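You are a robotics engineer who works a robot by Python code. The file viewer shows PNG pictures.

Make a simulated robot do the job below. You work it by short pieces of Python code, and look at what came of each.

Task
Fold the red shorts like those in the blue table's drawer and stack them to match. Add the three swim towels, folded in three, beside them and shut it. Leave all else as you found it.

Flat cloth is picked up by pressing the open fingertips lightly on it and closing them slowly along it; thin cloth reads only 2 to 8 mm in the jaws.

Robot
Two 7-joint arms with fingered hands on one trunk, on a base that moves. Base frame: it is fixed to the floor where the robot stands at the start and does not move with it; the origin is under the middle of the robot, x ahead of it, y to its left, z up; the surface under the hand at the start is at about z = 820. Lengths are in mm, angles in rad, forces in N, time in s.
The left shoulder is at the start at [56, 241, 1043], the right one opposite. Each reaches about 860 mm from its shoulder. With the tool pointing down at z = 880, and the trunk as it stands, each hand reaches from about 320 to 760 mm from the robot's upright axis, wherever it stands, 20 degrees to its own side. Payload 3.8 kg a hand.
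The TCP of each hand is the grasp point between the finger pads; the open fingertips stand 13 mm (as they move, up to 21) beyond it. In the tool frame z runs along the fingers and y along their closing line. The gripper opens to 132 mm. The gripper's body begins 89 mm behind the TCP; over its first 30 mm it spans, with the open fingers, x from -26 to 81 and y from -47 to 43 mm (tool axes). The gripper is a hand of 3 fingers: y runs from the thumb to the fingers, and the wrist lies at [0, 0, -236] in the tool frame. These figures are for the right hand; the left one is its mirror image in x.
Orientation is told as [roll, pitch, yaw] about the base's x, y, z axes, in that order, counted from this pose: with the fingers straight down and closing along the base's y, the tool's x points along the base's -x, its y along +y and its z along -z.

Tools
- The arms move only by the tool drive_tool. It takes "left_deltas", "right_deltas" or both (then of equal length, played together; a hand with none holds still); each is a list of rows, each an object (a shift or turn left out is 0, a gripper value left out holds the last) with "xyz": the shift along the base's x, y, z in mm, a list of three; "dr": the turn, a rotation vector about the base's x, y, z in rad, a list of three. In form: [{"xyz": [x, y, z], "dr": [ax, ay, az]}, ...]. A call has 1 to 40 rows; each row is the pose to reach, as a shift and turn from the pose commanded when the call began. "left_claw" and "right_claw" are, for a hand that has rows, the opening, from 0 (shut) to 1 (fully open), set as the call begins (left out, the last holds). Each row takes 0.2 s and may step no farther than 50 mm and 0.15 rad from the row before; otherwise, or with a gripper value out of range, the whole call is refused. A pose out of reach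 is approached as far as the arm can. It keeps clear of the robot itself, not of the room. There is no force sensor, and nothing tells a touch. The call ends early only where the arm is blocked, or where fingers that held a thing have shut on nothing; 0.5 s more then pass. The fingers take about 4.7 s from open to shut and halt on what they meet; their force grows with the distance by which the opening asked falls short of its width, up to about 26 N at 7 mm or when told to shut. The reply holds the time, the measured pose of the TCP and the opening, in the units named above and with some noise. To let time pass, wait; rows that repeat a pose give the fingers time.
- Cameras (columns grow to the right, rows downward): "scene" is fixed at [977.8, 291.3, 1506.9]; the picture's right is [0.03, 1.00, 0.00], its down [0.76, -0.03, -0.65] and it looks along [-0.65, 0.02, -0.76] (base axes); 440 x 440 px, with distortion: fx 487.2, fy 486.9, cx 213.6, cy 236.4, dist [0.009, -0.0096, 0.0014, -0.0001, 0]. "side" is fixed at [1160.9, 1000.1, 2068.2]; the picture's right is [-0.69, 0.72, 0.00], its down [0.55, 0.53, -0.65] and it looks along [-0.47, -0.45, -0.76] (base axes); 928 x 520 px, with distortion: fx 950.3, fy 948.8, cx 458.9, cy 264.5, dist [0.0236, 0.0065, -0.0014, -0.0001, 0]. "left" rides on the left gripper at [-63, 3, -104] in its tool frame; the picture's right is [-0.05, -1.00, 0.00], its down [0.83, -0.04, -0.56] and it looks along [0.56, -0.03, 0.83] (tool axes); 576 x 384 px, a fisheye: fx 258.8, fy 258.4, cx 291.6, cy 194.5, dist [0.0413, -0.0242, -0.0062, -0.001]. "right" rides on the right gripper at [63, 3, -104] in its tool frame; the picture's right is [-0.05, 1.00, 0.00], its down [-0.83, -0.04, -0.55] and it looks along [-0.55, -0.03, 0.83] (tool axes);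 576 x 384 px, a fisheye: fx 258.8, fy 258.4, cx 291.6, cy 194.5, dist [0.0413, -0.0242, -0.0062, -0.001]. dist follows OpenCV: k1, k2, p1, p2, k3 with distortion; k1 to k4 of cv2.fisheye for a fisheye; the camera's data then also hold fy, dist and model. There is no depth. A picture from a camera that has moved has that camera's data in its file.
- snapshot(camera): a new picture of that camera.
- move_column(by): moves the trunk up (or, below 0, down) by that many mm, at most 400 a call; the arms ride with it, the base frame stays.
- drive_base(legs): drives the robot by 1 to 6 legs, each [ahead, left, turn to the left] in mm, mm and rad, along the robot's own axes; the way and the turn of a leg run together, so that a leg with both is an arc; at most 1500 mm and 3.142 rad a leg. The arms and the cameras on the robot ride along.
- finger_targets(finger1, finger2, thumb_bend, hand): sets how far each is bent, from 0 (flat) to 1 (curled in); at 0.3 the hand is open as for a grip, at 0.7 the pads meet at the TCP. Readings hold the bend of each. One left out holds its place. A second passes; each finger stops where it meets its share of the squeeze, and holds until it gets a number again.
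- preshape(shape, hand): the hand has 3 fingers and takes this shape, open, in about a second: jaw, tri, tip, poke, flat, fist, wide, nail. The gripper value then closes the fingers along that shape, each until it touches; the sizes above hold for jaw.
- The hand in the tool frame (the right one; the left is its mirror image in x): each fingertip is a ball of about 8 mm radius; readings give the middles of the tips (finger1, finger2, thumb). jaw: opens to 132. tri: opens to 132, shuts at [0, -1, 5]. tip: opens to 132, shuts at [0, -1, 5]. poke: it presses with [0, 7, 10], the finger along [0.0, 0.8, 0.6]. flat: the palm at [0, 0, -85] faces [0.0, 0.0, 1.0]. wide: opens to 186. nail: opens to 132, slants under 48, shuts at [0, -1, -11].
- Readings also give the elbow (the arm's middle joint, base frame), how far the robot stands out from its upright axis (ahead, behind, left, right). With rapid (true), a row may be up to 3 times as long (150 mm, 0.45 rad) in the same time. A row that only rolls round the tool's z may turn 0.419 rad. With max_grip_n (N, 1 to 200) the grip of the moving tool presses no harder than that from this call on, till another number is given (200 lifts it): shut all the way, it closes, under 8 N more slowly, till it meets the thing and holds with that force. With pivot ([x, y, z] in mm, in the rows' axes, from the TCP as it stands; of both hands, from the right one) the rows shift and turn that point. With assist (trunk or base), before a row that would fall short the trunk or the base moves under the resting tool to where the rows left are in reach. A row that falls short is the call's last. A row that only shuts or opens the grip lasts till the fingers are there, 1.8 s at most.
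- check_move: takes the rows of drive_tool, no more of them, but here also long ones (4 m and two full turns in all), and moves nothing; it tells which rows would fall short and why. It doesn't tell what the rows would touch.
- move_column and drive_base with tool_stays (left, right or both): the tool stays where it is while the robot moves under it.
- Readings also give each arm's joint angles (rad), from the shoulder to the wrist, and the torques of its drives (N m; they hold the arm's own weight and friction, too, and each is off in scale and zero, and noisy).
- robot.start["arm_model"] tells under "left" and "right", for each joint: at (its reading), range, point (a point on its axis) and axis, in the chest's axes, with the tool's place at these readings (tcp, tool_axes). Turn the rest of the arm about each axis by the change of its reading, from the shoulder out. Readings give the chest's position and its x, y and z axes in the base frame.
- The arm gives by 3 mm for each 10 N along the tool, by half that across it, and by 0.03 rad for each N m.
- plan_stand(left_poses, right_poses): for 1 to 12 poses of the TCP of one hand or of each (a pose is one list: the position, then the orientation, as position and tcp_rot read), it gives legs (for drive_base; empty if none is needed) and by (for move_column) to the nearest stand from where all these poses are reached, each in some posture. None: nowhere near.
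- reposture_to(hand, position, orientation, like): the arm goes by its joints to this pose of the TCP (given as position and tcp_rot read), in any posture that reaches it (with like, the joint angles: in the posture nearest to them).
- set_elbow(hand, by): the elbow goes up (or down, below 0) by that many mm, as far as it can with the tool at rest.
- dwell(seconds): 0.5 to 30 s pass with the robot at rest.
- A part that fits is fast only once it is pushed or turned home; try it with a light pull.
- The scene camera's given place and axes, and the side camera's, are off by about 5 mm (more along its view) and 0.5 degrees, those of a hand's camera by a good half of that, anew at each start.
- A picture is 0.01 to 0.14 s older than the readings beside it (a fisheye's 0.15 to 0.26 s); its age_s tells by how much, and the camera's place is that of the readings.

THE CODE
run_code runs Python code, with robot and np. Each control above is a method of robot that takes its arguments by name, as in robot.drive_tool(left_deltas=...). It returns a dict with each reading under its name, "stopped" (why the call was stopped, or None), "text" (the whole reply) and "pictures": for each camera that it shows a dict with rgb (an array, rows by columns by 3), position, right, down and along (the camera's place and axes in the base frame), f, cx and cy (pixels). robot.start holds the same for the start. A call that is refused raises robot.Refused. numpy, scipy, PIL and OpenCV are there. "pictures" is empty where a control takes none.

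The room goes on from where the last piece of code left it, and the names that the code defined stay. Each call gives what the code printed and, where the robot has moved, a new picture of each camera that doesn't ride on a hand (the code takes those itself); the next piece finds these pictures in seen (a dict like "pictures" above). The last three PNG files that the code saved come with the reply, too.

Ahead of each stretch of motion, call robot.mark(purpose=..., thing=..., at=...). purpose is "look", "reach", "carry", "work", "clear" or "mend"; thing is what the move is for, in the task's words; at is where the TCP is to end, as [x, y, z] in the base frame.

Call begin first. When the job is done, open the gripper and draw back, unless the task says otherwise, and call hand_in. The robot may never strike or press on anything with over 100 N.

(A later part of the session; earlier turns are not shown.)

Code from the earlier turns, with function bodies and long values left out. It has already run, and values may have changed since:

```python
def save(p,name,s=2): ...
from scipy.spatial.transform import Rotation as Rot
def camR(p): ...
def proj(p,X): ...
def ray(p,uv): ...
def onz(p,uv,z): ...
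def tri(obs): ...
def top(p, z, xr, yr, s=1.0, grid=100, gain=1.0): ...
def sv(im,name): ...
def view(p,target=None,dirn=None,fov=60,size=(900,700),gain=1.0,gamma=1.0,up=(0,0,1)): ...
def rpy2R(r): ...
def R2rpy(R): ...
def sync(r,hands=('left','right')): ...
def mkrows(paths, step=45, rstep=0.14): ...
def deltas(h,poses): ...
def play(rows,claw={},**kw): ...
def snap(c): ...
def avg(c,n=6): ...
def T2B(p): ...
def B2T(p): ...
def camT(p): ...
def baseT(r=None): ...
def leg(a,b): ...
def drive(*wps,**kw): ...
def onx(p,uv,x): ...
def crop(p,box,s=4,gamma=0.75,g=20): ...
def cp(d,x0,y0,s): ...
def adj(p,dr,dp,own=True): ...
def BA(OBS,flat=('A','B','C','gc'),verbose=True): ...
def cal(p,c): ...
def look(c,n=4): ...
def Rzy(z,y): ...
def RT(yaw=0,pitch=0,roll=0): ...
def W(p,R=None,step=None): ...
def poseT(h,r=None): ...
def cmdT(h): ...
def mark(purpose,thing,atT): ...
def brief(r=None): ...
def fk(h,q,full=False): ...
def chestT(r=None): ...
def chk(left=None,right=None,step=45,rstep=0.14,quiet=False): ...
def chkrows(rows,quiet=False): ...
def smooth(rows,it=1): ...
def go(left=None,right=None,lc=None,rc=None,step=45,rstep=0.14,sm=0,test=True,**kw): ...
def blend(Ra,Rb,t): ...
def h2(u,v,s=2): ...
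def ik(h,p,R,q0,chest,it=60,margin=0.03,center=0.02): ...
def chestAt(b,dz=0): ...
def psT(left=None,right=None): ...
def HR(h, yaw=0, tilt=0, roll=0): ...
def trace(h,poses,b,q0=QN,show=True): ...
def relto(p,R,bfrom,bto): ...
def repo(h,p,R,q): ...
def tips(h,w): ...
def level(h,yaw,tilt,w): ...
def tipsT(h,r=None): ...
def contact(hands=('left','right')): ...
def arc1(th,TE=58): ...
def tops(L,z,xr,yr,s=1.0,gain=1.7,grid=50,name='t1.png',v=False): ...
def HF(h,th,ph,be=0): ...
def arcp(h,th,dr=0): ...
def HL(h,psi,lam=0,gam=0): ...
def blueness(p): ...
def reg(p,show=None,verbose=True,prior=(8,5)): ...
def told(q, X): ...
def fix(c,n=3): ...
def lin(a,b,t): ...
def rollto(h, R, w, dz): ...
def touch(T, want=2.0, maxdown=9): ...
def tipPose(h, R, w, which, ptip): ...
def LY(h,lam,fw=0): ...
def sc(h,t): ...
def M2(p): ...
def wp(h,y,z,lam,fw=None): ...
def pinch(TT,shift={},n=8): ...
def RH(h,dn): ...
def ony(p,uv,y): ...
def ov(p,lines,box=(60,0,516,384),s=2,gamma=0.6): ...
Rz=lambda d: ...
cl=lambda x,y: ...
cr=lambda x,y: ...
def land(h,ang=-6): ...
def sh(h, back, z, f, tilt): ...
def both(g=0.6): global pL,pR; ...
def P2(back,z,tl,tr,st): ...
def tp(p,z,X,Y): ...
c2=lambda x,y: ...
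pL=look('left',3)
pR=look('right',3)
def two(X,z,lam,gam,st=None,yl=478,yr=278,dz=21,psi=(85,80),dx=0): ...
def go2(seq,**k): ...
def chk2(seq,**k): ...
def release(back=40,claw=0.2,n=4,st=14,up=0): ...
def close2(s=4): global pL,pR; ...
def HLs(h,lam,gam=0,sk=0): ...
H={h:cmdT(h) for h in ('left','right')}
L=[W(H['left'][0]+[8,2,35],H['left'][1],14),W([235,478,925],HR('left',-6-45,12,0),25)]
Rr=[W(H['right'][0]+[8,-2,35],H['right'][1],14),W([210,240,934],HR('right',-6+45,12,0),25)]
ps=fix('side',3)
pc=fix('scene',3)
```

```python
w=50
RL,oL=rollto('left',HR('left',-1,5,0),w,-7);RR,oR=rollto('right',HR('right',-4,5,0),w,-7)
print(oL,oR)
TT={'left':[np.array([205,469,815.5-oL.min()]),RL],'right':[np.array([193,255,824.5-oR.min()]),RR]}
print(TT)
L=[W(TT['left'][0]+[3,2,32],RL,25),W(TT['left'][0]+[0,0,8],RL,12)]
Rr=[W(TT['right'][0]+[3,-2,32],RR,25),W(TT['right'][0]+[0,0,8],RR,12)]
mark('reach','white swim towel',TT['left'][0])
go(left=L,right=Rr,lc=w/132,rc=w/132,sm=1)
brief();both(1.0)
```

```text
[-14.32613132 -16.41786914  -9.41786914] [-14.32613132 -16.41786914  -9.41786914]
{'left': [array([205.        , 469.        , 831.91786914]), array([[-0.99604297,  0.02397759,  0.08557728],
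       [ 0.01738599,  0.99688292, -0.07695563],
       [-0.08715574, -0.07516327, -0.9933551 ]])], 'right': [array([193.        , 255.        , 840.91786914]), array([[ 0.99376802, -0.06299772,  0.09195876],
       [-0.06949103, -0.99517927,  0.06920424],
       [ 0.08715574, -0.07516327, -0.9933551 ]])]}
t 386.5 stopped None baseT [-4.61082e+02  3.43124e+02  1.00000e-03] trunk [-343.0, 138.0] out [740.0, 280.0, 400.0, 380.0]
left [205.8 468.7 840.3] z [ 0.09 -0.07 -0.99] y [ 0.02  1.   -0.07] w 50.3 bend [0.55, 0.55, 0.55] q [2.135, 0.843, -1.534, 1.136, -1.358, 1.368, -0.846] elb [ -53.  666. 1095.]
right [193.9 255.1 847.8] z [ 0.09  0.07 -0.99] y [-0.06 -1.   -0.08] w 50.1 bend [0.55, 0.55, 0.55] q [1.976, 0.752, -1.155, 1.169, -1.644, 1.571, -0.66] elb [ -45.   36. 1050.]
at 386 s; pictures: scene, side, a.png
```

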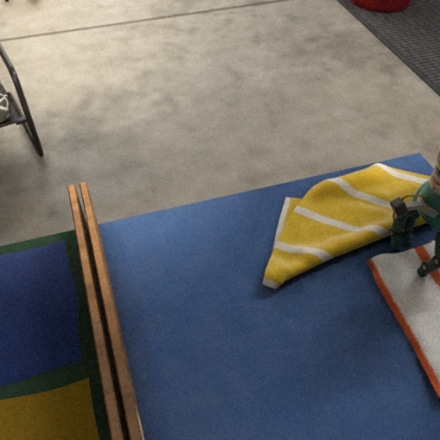

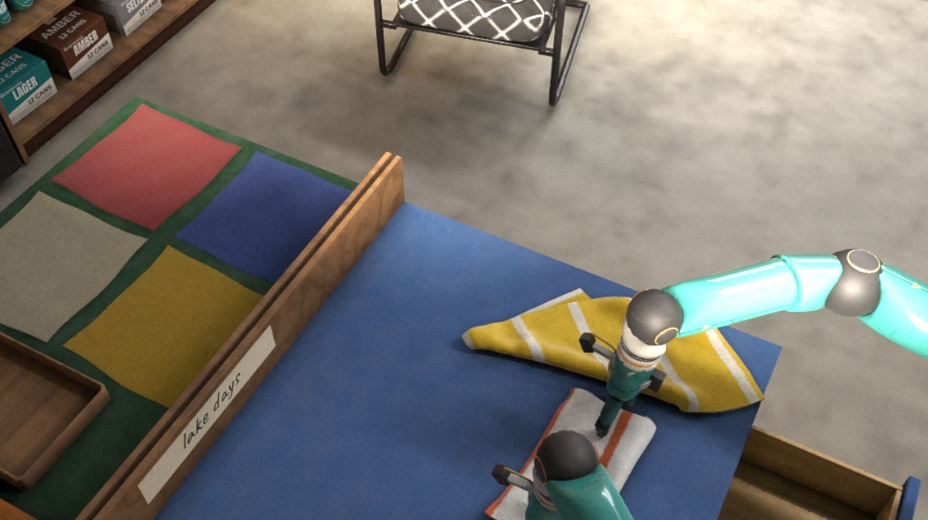

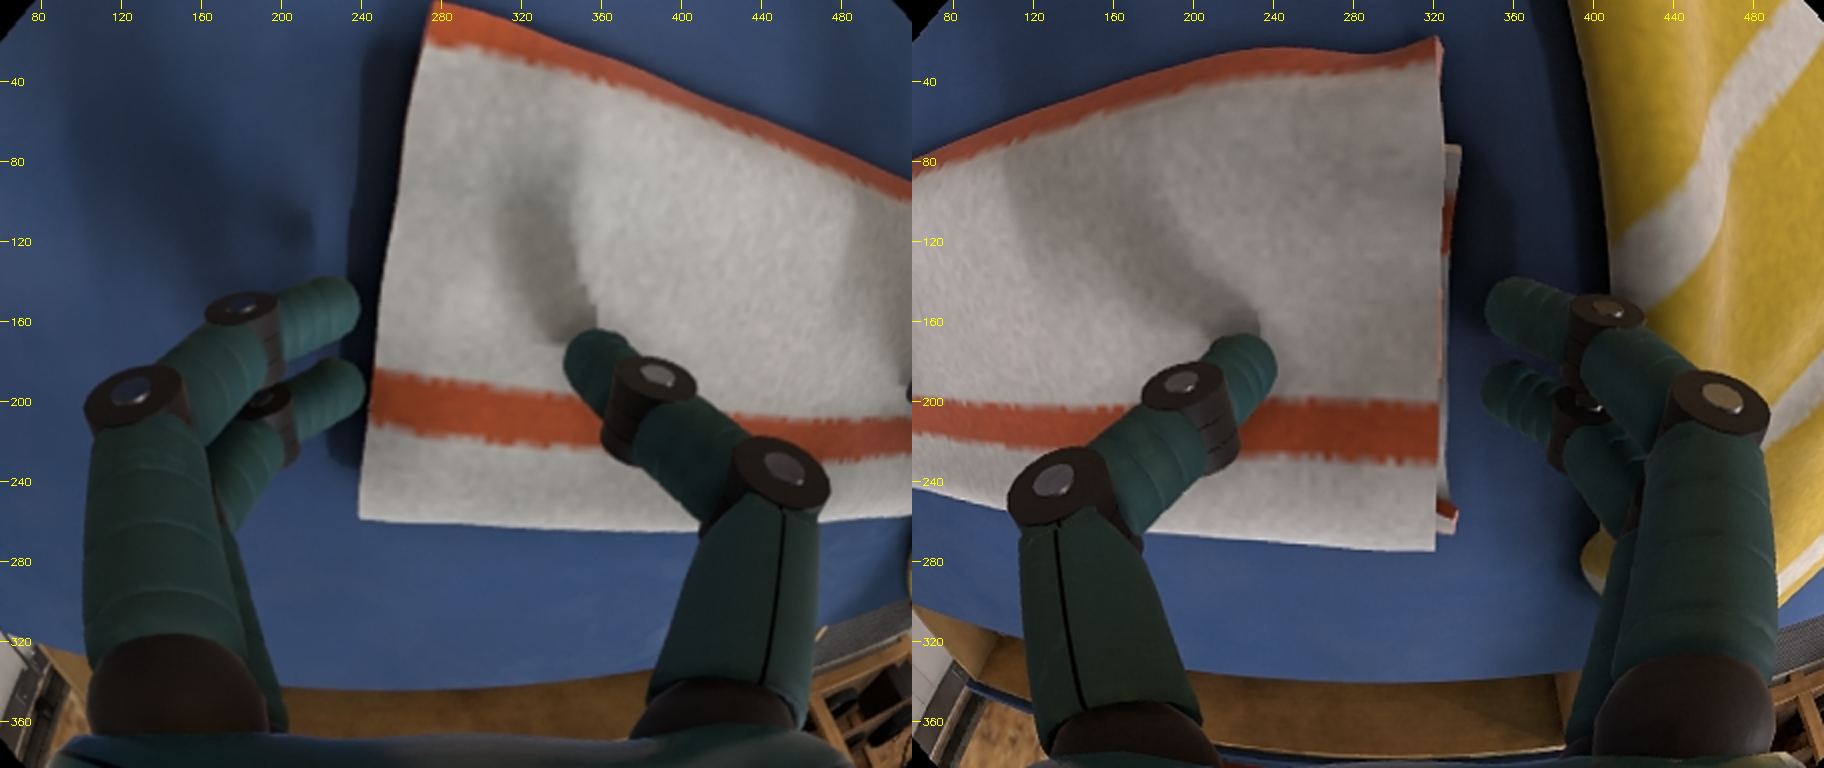

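```python
TT['left'][0][1]+=1;TT['right'][0][1]+=2
go(left=[W(*TT['left'],8)],right=[W(*TT['right'],8)])
touch(TT)
pinch(TT,{'left':[0,-17,0],'right':[1,17,0]},n=10)
brief();both(1.0)
```

```text
{'left': (array([205. , 470. , 831.9]), np.float64(1.6)), 'right': (array([193. , 257. , 837.9]), np.float64(3.0))}
t 390.4 stopped None baseT [-4.61082e+02  3.43124e+02  1.00000e-03] trunk [-343.0, 138.0] out [740.0, 280.0, 390.0, 360.0]
left [205.3 453.5 834.6] z [ 0.09 -0.07 -0.99] y [ 0.02  1.   -0.07] w 4.2 bend [0.69, 0.69, 0.66] q [2.131, 0.806, -1.532, 1.121, -1.367, 1.358, -0.829] elb [ -49.  655. 1091.]
right [195.3 272.8 842.5] z [ 0.1   0.08 -0.99] y [-0.06 -0.99 -0.08] w 7.3 bend [0.69, 0.69, 0.64] q [1.979, 0.705, -1.161, 1.136, -1.658, 1.555, -0.649] elb [ -43.   50. 1047.]
at 390 s; pictures: scene, side, a.png
```

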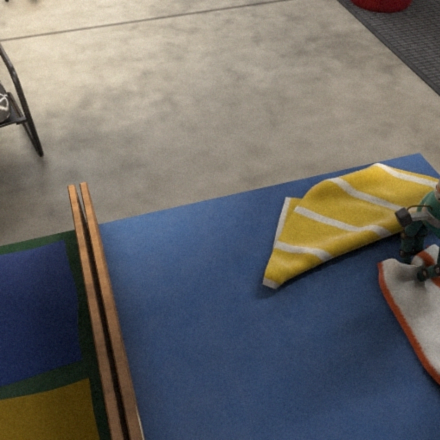

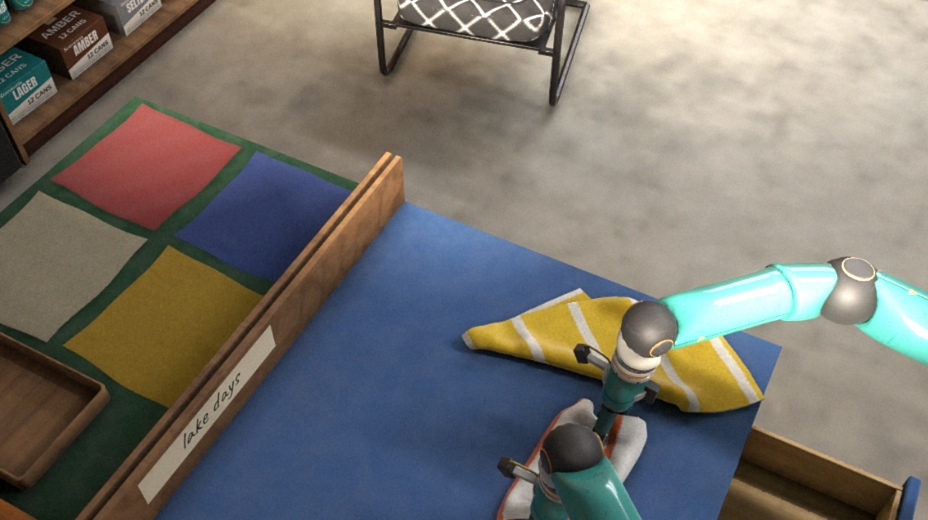

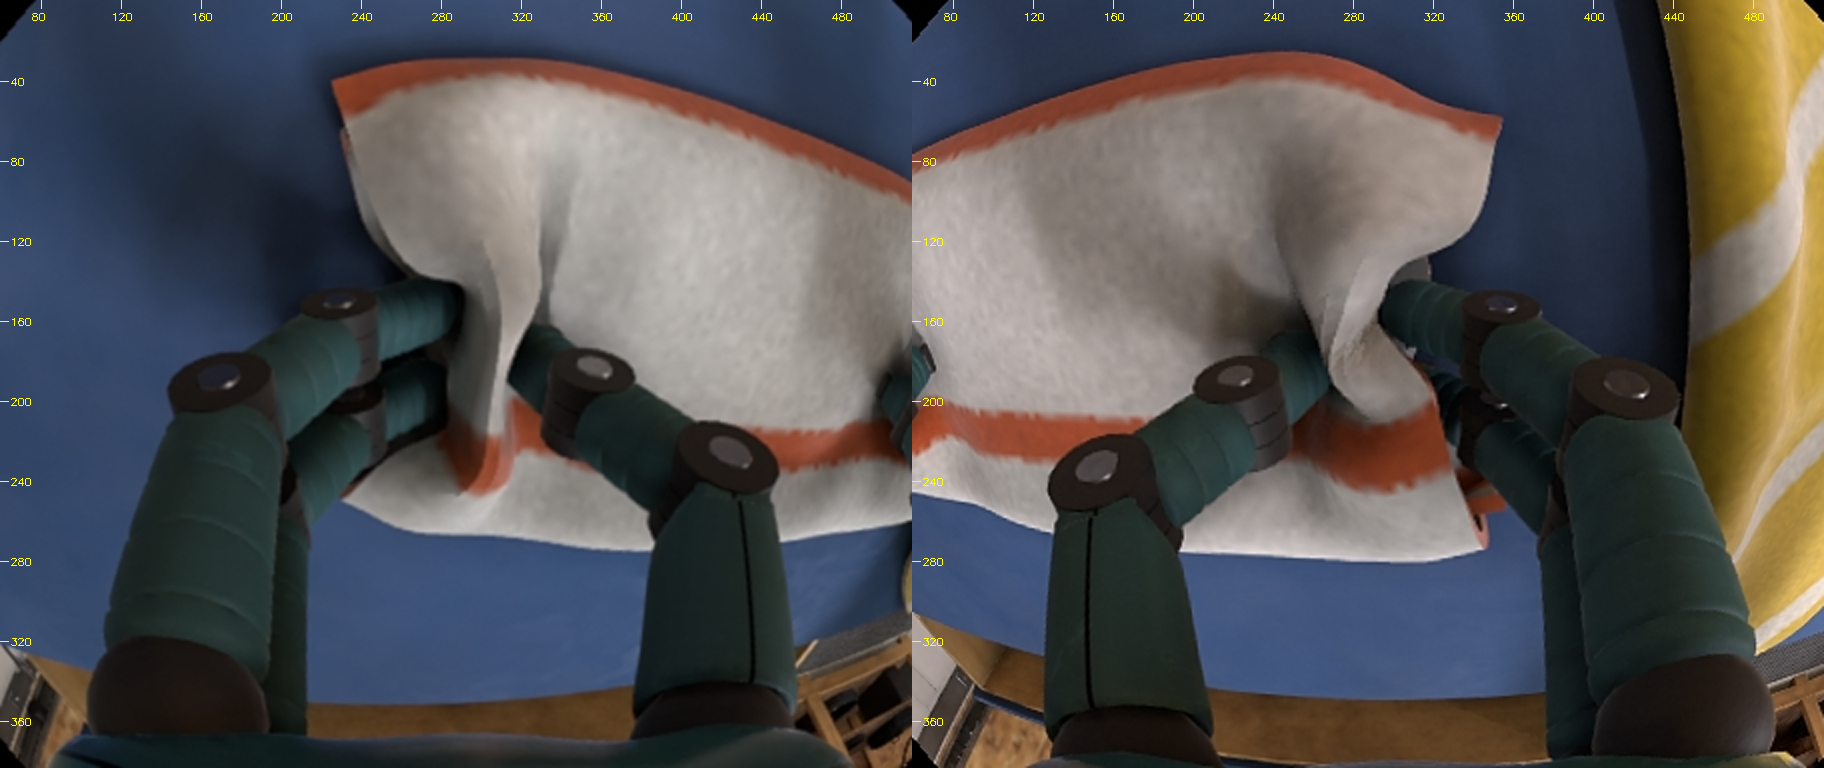

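```python
mark('carry','white swim towel',[195,453,885])
H={h:cmdT(h) for h in ('left','right')}
go(left=[W(H['left'][0]+[0,0,14],RL,8),W(H['left'][0]+[-10,-1,52],RL,18)],right=[W(H['right'][0]+[0,0,16],RR,8),W(H['right'][0]+[-6,-1,55],RR,18)])
brief();both(1.0)
```

```text
t 391.9 stopped None baseT [-4.61082e+02  3.43124e+02  1.00000e-03] trunk [-343.0, 138.0] out [730.0, 280.0, 390.0, 360.0]
left [195.6 451.7 884.5] z [ 0.09 -0.07 -0.99] y [ 0.02  1.   -0.07] w 2.6 bend [0.72, 0.72, 0.66] q [2.203, 0.841, -1.504, 1.159, -1.34, 1.443, -0.801] elb [ -55.  661. 1117.]
right [189.2 272.4 892.1] z [ 0.09  0.07 -0.99] y [-0.06 -1.   -0.08] w 5.8 bend [0.72, 0.72, 0.64] q [2.054, 0.726, -1.136, 1.141, -1.614, 1.641, -0.639] elb [ -44.   51. 1073.]
at 392 s; pictures: scene, side, a.png
```

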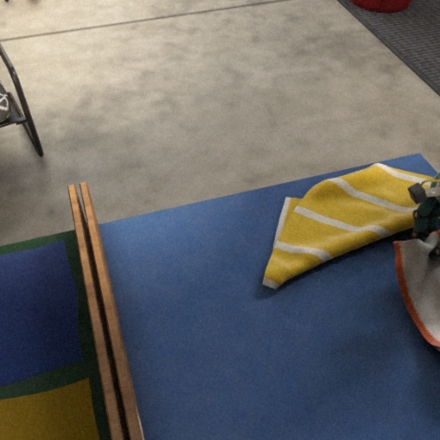

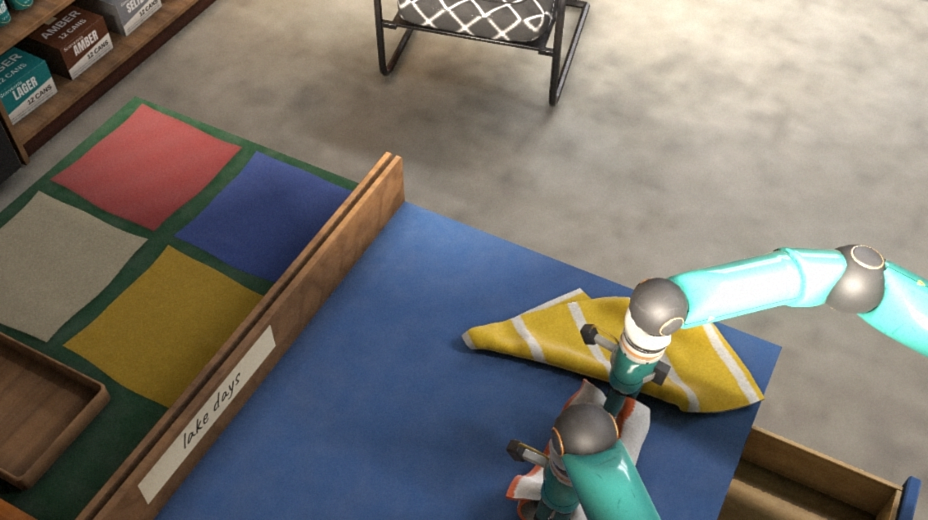

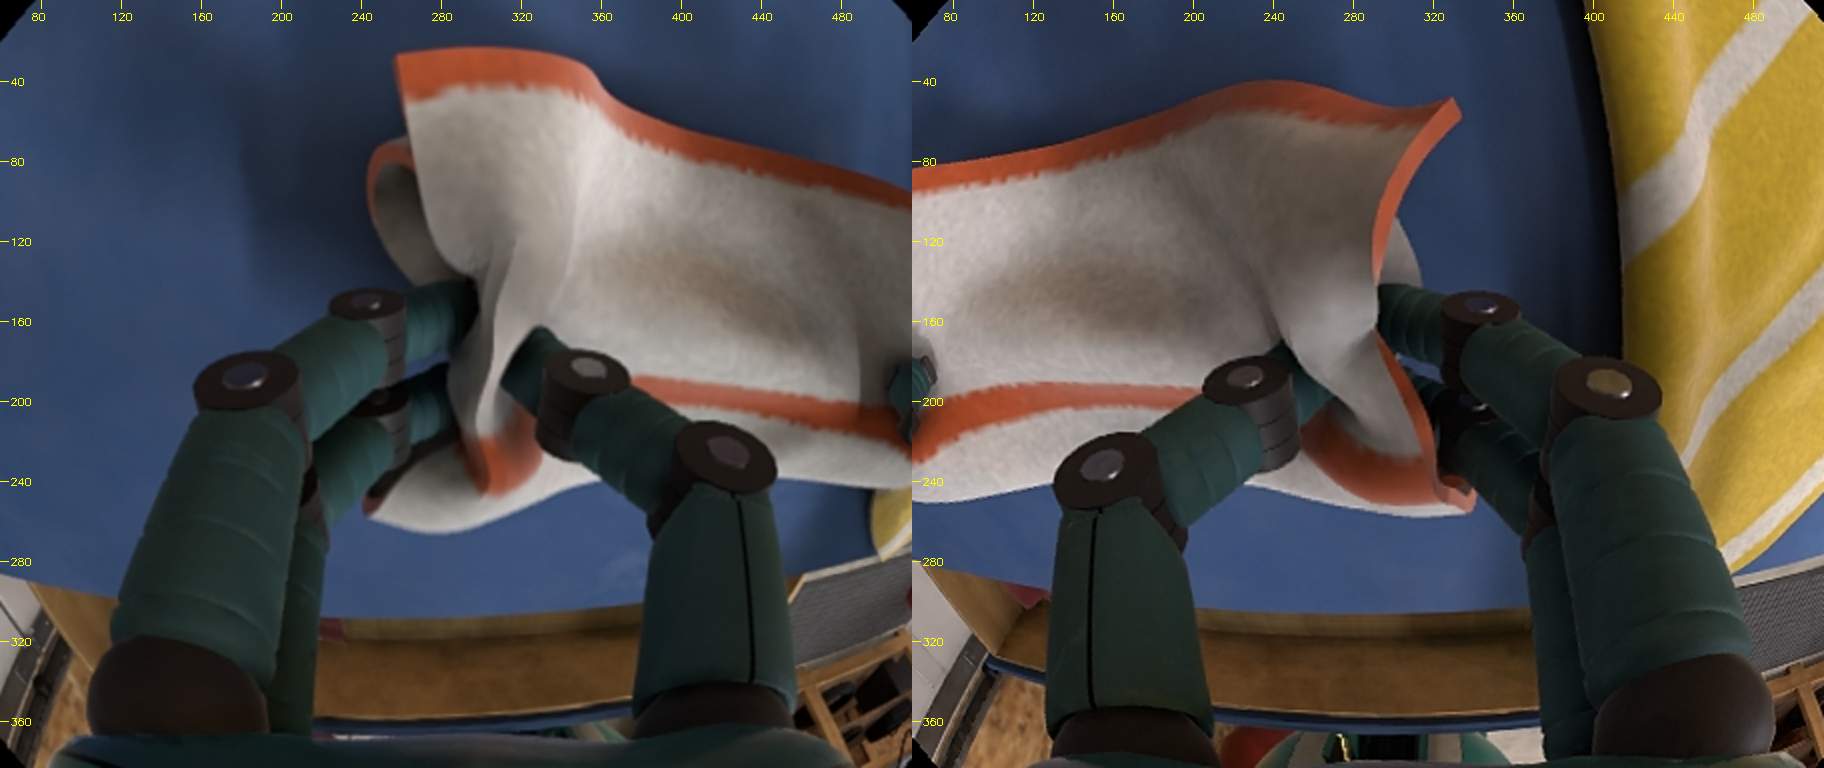

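```python
ps=fix('side',3);pc=fix('scene',3)
sv(np.hstack([crop(ps,(470,340,700,520),4,0.8,20),crop(pc,(340,200,440,380),4,0.8,20)]),'b.png')
sv(np.hstack([crop(pL,(200,0,400,280),4,0.55,40),crop(pR,(200,0,400,280),4,0.55,40)]),'c.png')
```

```text
at 392 s; pictures: b.png, c.png
```

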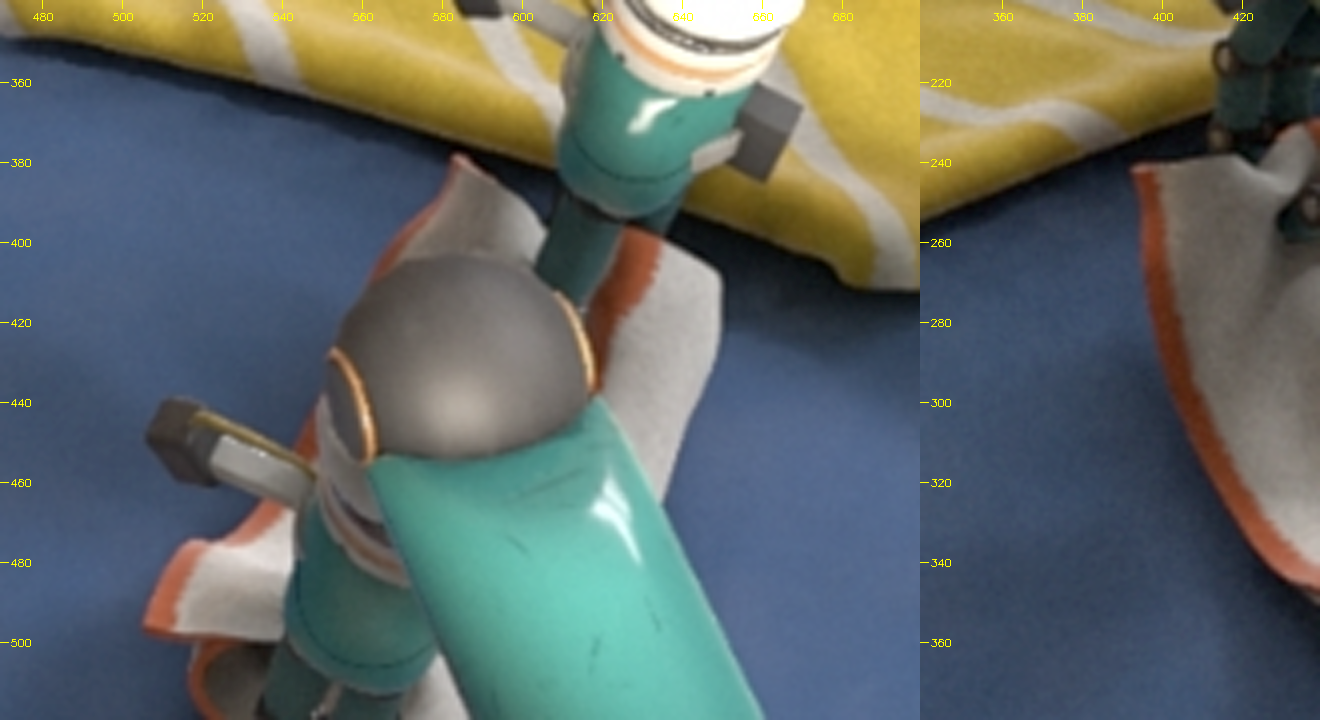

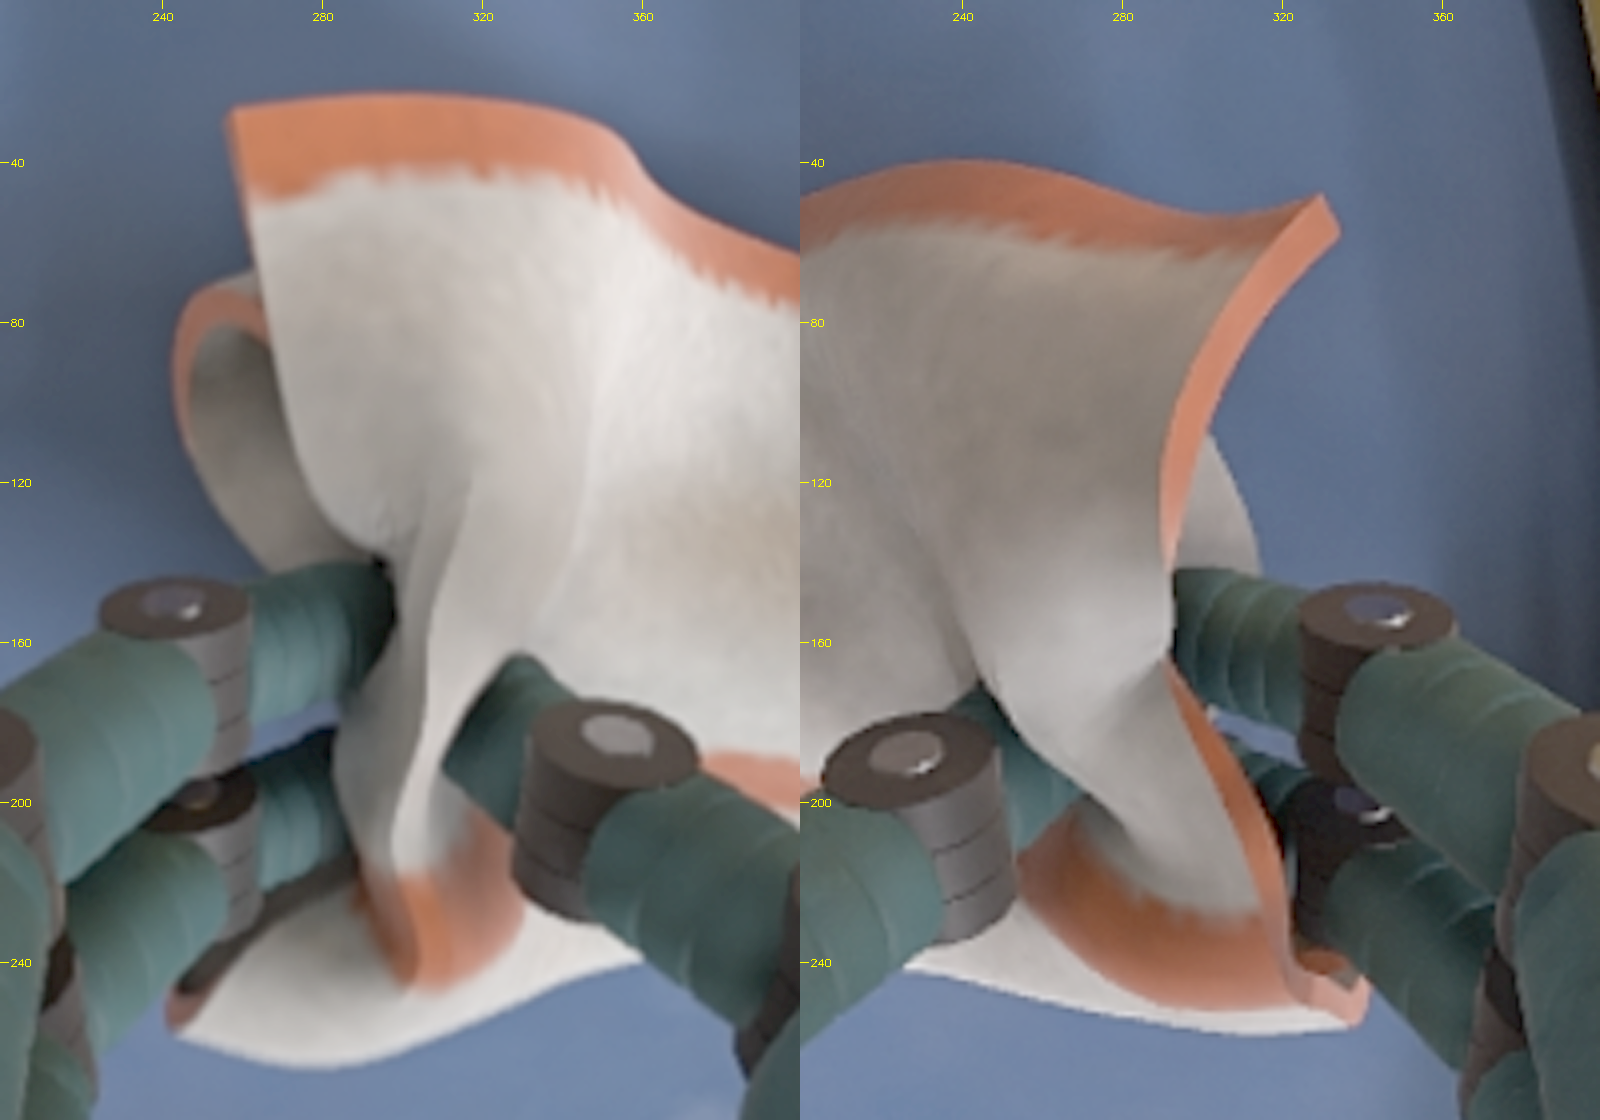

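```python
RL2=Rz(4)@Rot.from_euler('y',-4,degrees=True).as_matrix()@RL;RR2=Rz(4)@Rot.from_euler('y',-4,degrees=True).as_matrix()@RR
L=[W([170,449,912],RL,30),W([20,415,912],RL2,36),W([-95,402,890],RL2,30),W([-110,402,830],RL2,25),W([-108,402,765],RL2,22)]
Rr=[W([166,269,921],RR,30),W([24,235,921],RR2,36),W([-86,222,899],RR2,30),W([-101,222,839],RR2,25),W([-99,222,774],RR2,22)]
print(chk(left=L+[W([-106,402,712],RL2)],right=Rr+[W([-97,222,721],RR2)]))
mark('carry','white swim towel',[-106,402,715])
go(left=L,right=Rr,sm=1)
brief();both(0.7)
```

```text
19 rows: every row is in reach
True
t 396.2 stopped None baseT [-4.61082e+02  3.43124e+02  1.00000e-03] trunk [-343.0, 138.0] out [460.0, 280.0, 420.0, 500.0]
left [-107.2  402.4  765.4] z [ 0.16 -0.07 -0.98] y [-0.04  1.   -0.08] w 2.7 bend [0.72, 0.72, 0.66] q [2.159, 0.911, -1.695, 2.428, -1.868, 1.234, 0.518] elb [ -60.  686. 1102.]
right [-98.1 222.1 773.3] z [ 0.15  0.08 -0.98] y [ 0.01 -1.   -0.08] w 5.8 bend [0.72, 0.72, 0.64] q [1.365, 0.995, -0.836, 2.499, -1.934, 1.791, 0.073] elb [-128.  -86.  928.]
at 397 s; pictures: scene, side, a.png
```

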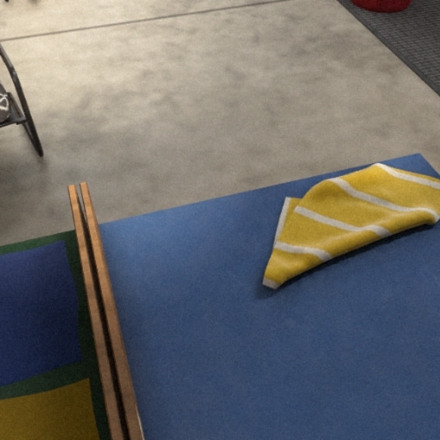

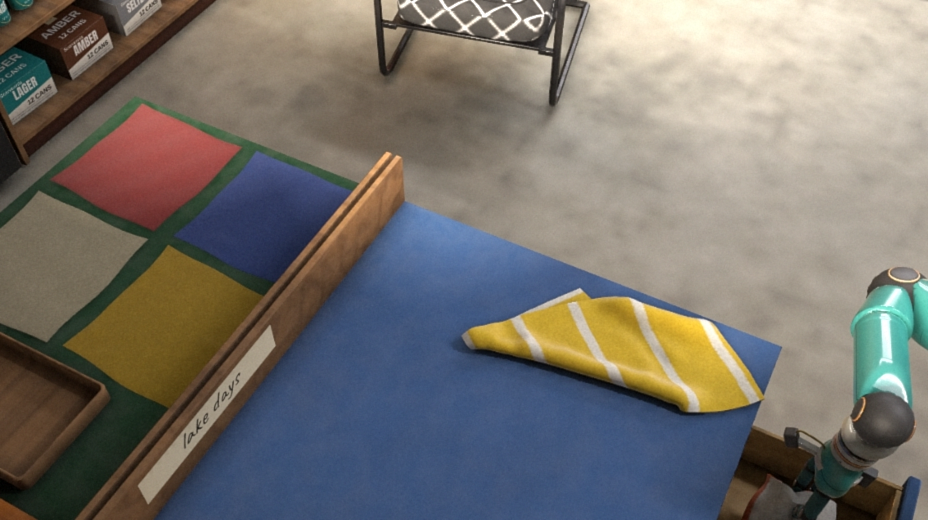

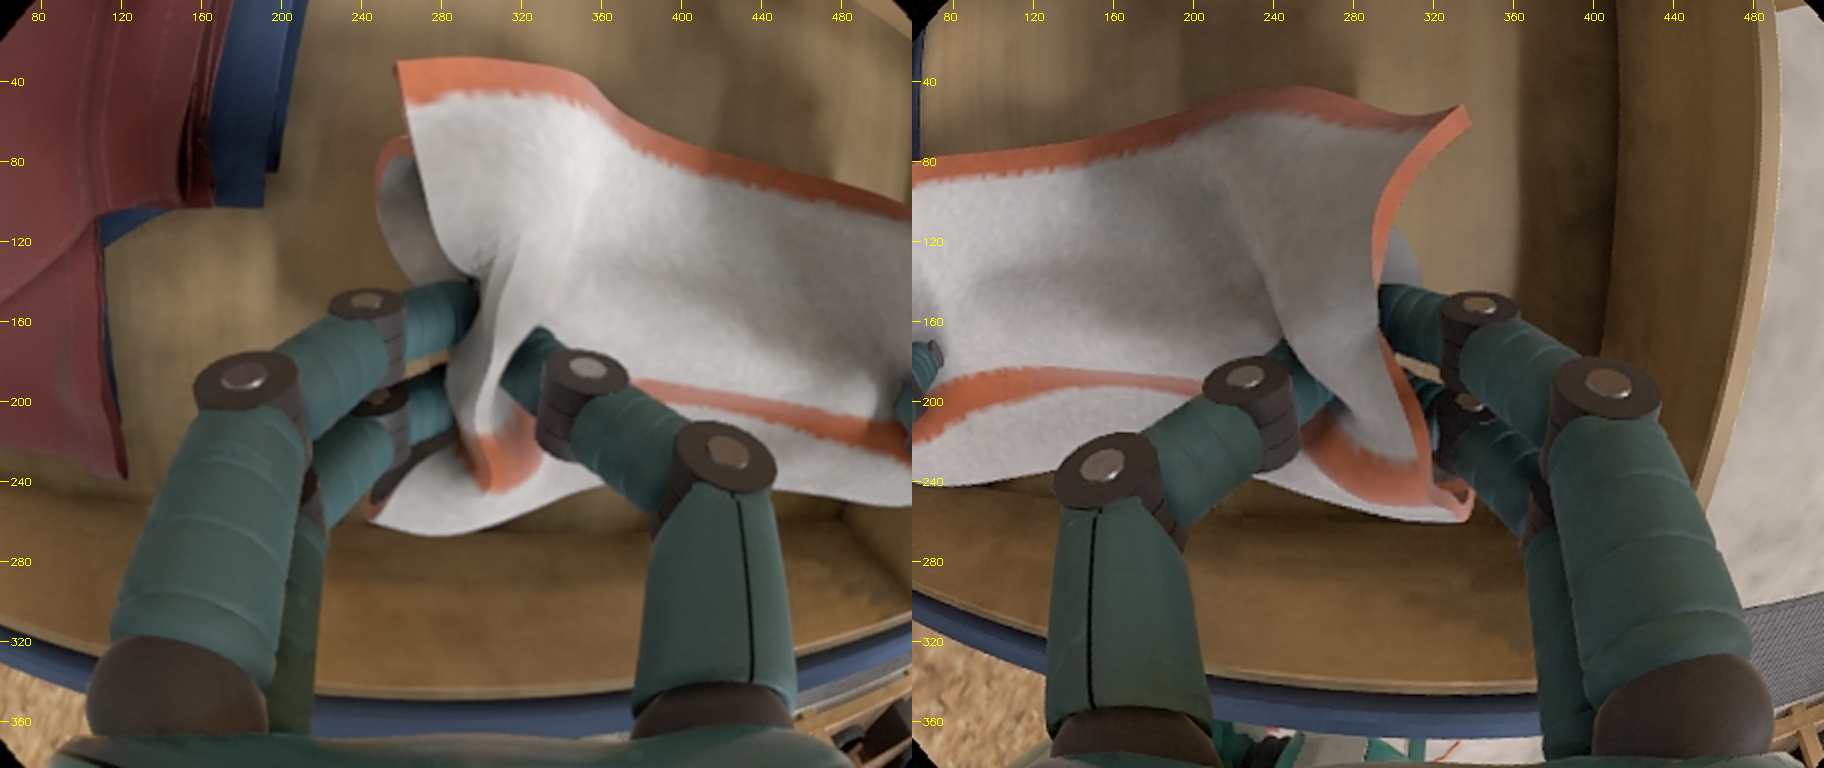

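```python
print(onz(pL,cl(265,205),692),onz(pL,cl(293,60),692),onz(pR,cr(1605,250),698),onz(pR,cr(1615,60),698),onz(pR,cr(1760,200),786))
print(tipsT('right'))
```

```text
[[-79.28691402 467.41769385 692.        ]] [[-26.16622189 459.66446712 692.        ]] [[-81.69444033 144.30320381 698.        ]] [[-12.2721734  142.38200507 698.        ]] [[-54.81401282 141.09022748 786.        ]]
[[ -85.03098227  218.65661443  770.68805745]
 [-109.4786242   218.73354323  765.85930128]
 [ -97.42752776  239.6927566   771.61885419]]
at 397 s; pictures: none, as the robot has not moved
```

```python
pl=np.array([-106,409,712.]);pr=np.array([-97,227,720.])
go(left=[W(pl+[0,-1,14],RL2,18),W(pl,RL2,8)],right=[W(pr+[0,0,14],RR2,18),W(pr,RR2,8)])
contact(['left','right'])
mark('clear','white swim towel',[-110,430,800])
n=7
play({'left':[W(pl+[0,17*(i+1)/n,0],RL2) for i in range(n)],'right':[W(pr+[0,-15*(i+1)/n,0],RR2) for i in range(n)]},{'left':0.31,'right':0.31})
go(left=[W(pl+[0,23,25],RL2,10),W(pl+[-6,23,95],RL2,25)],right=[W(pr+[0,-18,25],RR2,10),W(pr+[-6,-18,95],RR2,25)],sm=1)
brief();both(0.7)
```

```text
left err [1.1 0.3 0.6] rot [-0.004 -0.002 -0.002] tipz [701.5 697.6 702. ] tips [[-12.3, 3.7, 4.8], [12.3, 3.3, 4.9], [-0.5, -14.4, 3.8]] w 2.7 tau [11.51, 2.55, 4.45, 0.74, -0.19, 0.1, 0.06]
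right err [ 1.  -0.6 -0.1] rot [ 0.002 -0.     0.001] tipz [709.3 704.4 710.2] tips [[12.5, 3.8, 4.3], [-12.4, 3.8, 5.3], [0.4, -17.4, 3.2]] w 5.8 tau [7.0, 3.97, 5.05, 2.27, -0.18, -0.16, -0.19]
6 rows: right hand would fall short: row 6 (row 6: joint 4, 6 at its end (1 is at the shoulder); short by 24.0 mm and 0.0 rad; another posture of the arm reaches the last pose)
Traceback (most recent call last):
  File "code171", line 7, in <module>
    go(left=[W(pl+[0,23,25],RL2,10),W(pl+[-6,23,95],RL2,25)],right=[W(pr+[0,-18,25],RR2,10),W(pr+[-6,-18,95],RR2,25)],sm=1)
    ~~^^^^^^^^^^^^^^^^^^^^^^^^^^^^^^^^^^^^^^^^^^^^^^^^^^^^^^^^^^^^^^^^^^^^^^^^^^^^^^^^^^^^^^^^^^^^^^^^^^^^^^^^^^^^^^^^^^^^^
  File "code17", line 15, in go
    chkrows(rows);raise RuntimeError('not in reach')
                  ^^^^^^^^^^^^^^^^^^^^^^^^^^^^^^^^^^
RuntimeError: not in reach
at 400 s; pictures: scene, side
```

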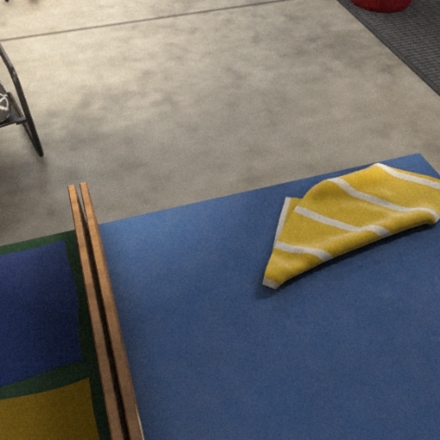

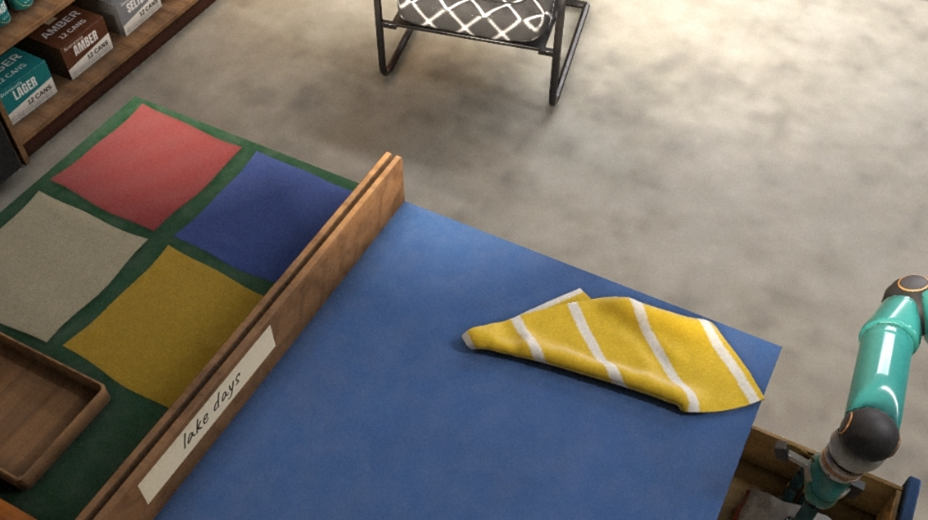

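```python
brief();both(0.7)
for dx,R_ in ((0,RR2),(4,RR),(0,HR('right',0,0,0)),(8,HR('right',0,0,0))):
    print(chk(right=[W(pr+[0,-18,25],RR2,10),W(pr+[dx,-18,95],R_,25),W(pr+[dx+30,-30,170],R_,25)]))
print(robot.start['arm_model']['right'])
```

```text
t 399.9 stopped None baseT [-4.61082e+02  3.43124e+02  1.00000e-03] trunk [-343.0, 138.0] out [460.0, 280.0, 440.0, 510.0]
left [-104.8  426.1  712.6] z [ 0.16 -0.07 -0.98] y [-0.04  1.   -0.08] w 43.1 bend [0.57, 0.57, 0.57] q [2.033, 0.939, -1.798, 2.416, -2.068, 1.187, 0.513] elb [ -63.  704. 1066.]
right [-95.2 211.7 719.2] z [ 0.16  0.08 -0.98] y [ 0.01 -1.   -0.08] w 29.5 bend [0.63, 0.63, 0.61] q [1.237, 1.025, -0.925, 2.457, -2.119, 1.681, -0.016] elb [-154. -102.  906.]
10 rows: every row is in reach
True
10 rows: every row is in reach
True
10 rows: every row is in reach
True
10 rows: every row is in reach
True
{'at': [2.45742, 0.74787, -1.18647, 1.8326, 2.05286, -1.70554, 0.13334], 'range': [[-1.15192, 2.96706], [-0.40143, 2.56563], [-2.56563, 2.56563], [0.03491, 2.51327], [-2.86234, 2.86234], [-2.00713, 2.00713], [-3.00197, 3.00197]], 'point': [[20.0, -173.9, 0.0], [32.9, -232.2, 34.6], [88.0, -252.3, 111.5], [215.5, -270.6, 299.2], [214.0, -175.8, 329.9], [177.0, 22.8, 342.3], [204.3, 23.4, 294.6]], 'axis': [[0.0, -0.9553, 0.2955], [0.775, -0.1868, -0.6038], [0.5697, -0.2072, 0.7953], [-0.821, -0.187, 0.5394], [-0.1831, 0.9812, 0.0614], [0.8598, 0.1295, 0.494], [0.497, 0.0102, -0.8677]], 'slides': [False, False, False, False, False, False, False], 'tcp': [294.4, 25.2, 137.2], 'tool_axes': [[-0.8677, 0.0034, -0.497], [-0.0021, 1.0, 0.0106], [0.497, 0.0102, -0.8677]]}
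at 400 s; pictures: scene, side, a.png
```

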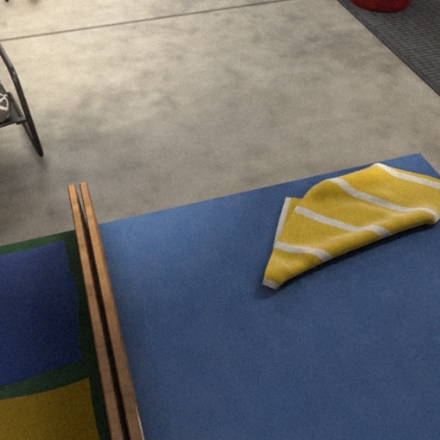

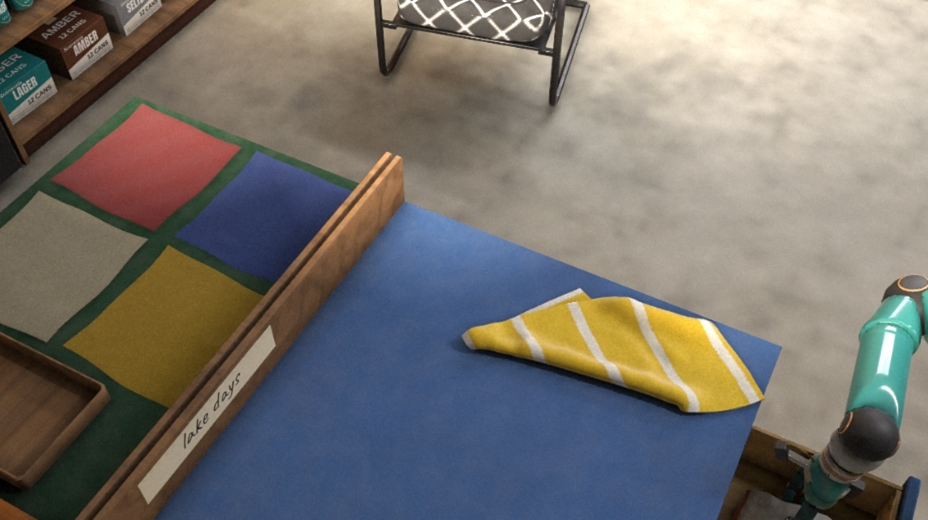

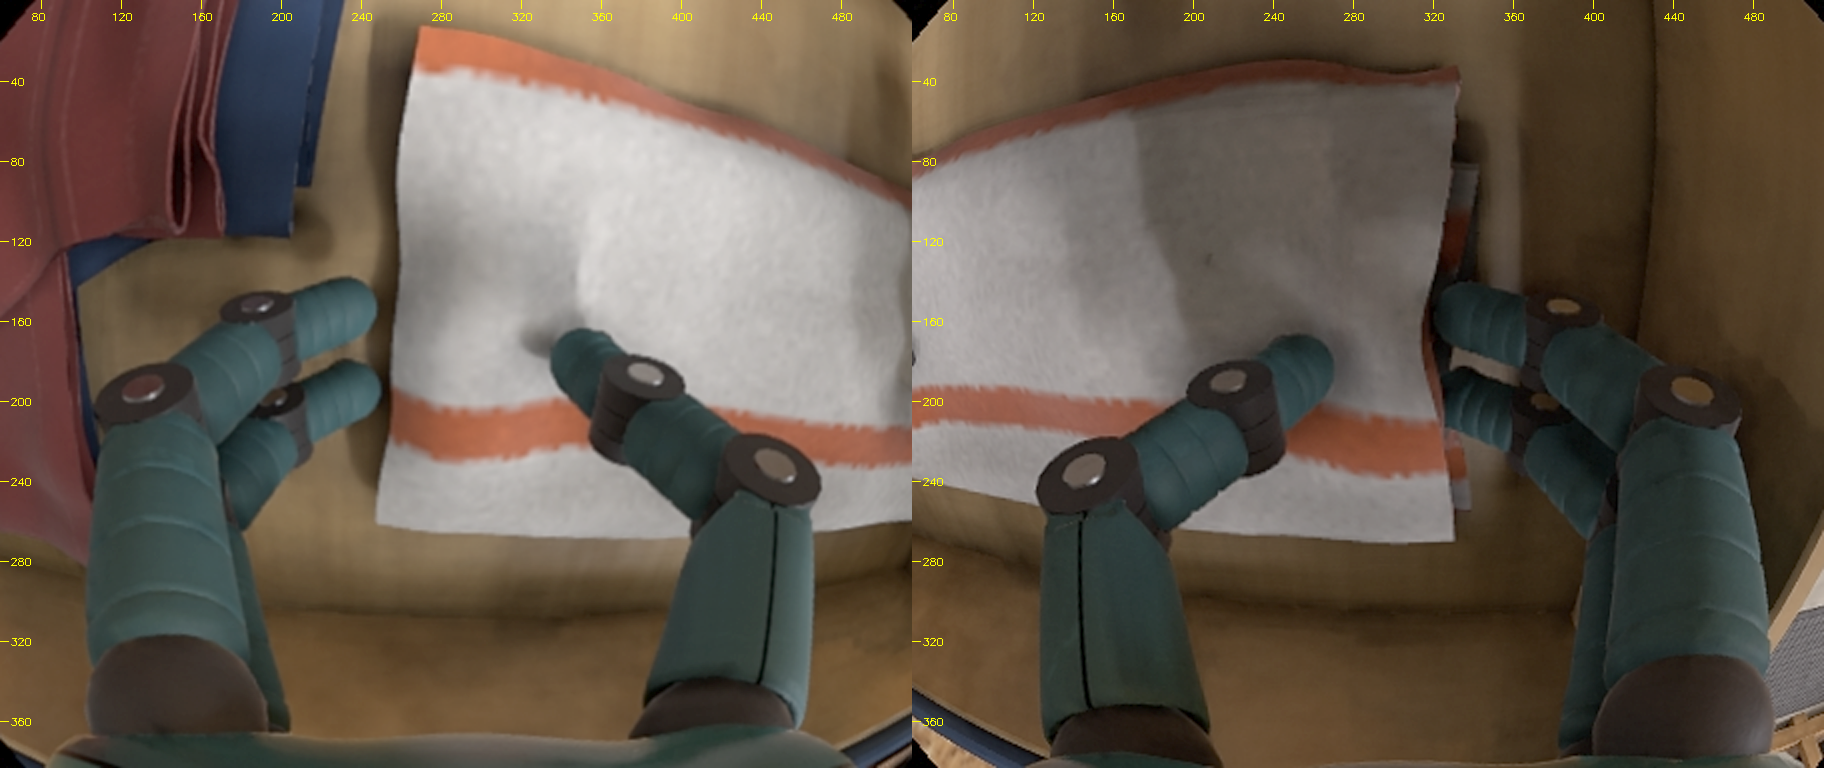

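```python
ps=fix('side',4);pc=fix('scene',4)
tops([ps,pc],826,(-40,520),(-30,330),1.9,gain=1.2,name='t3.png')
sv(np.hstack([crop(ps,(450,270,780,430),4,0.8,20)]),'b.png');sv(crop(pc,(250,145,440,300),6,0.8,20),'c.png')
```

```text
at 400 s; pictures: t3.png, b.png, c.png
```

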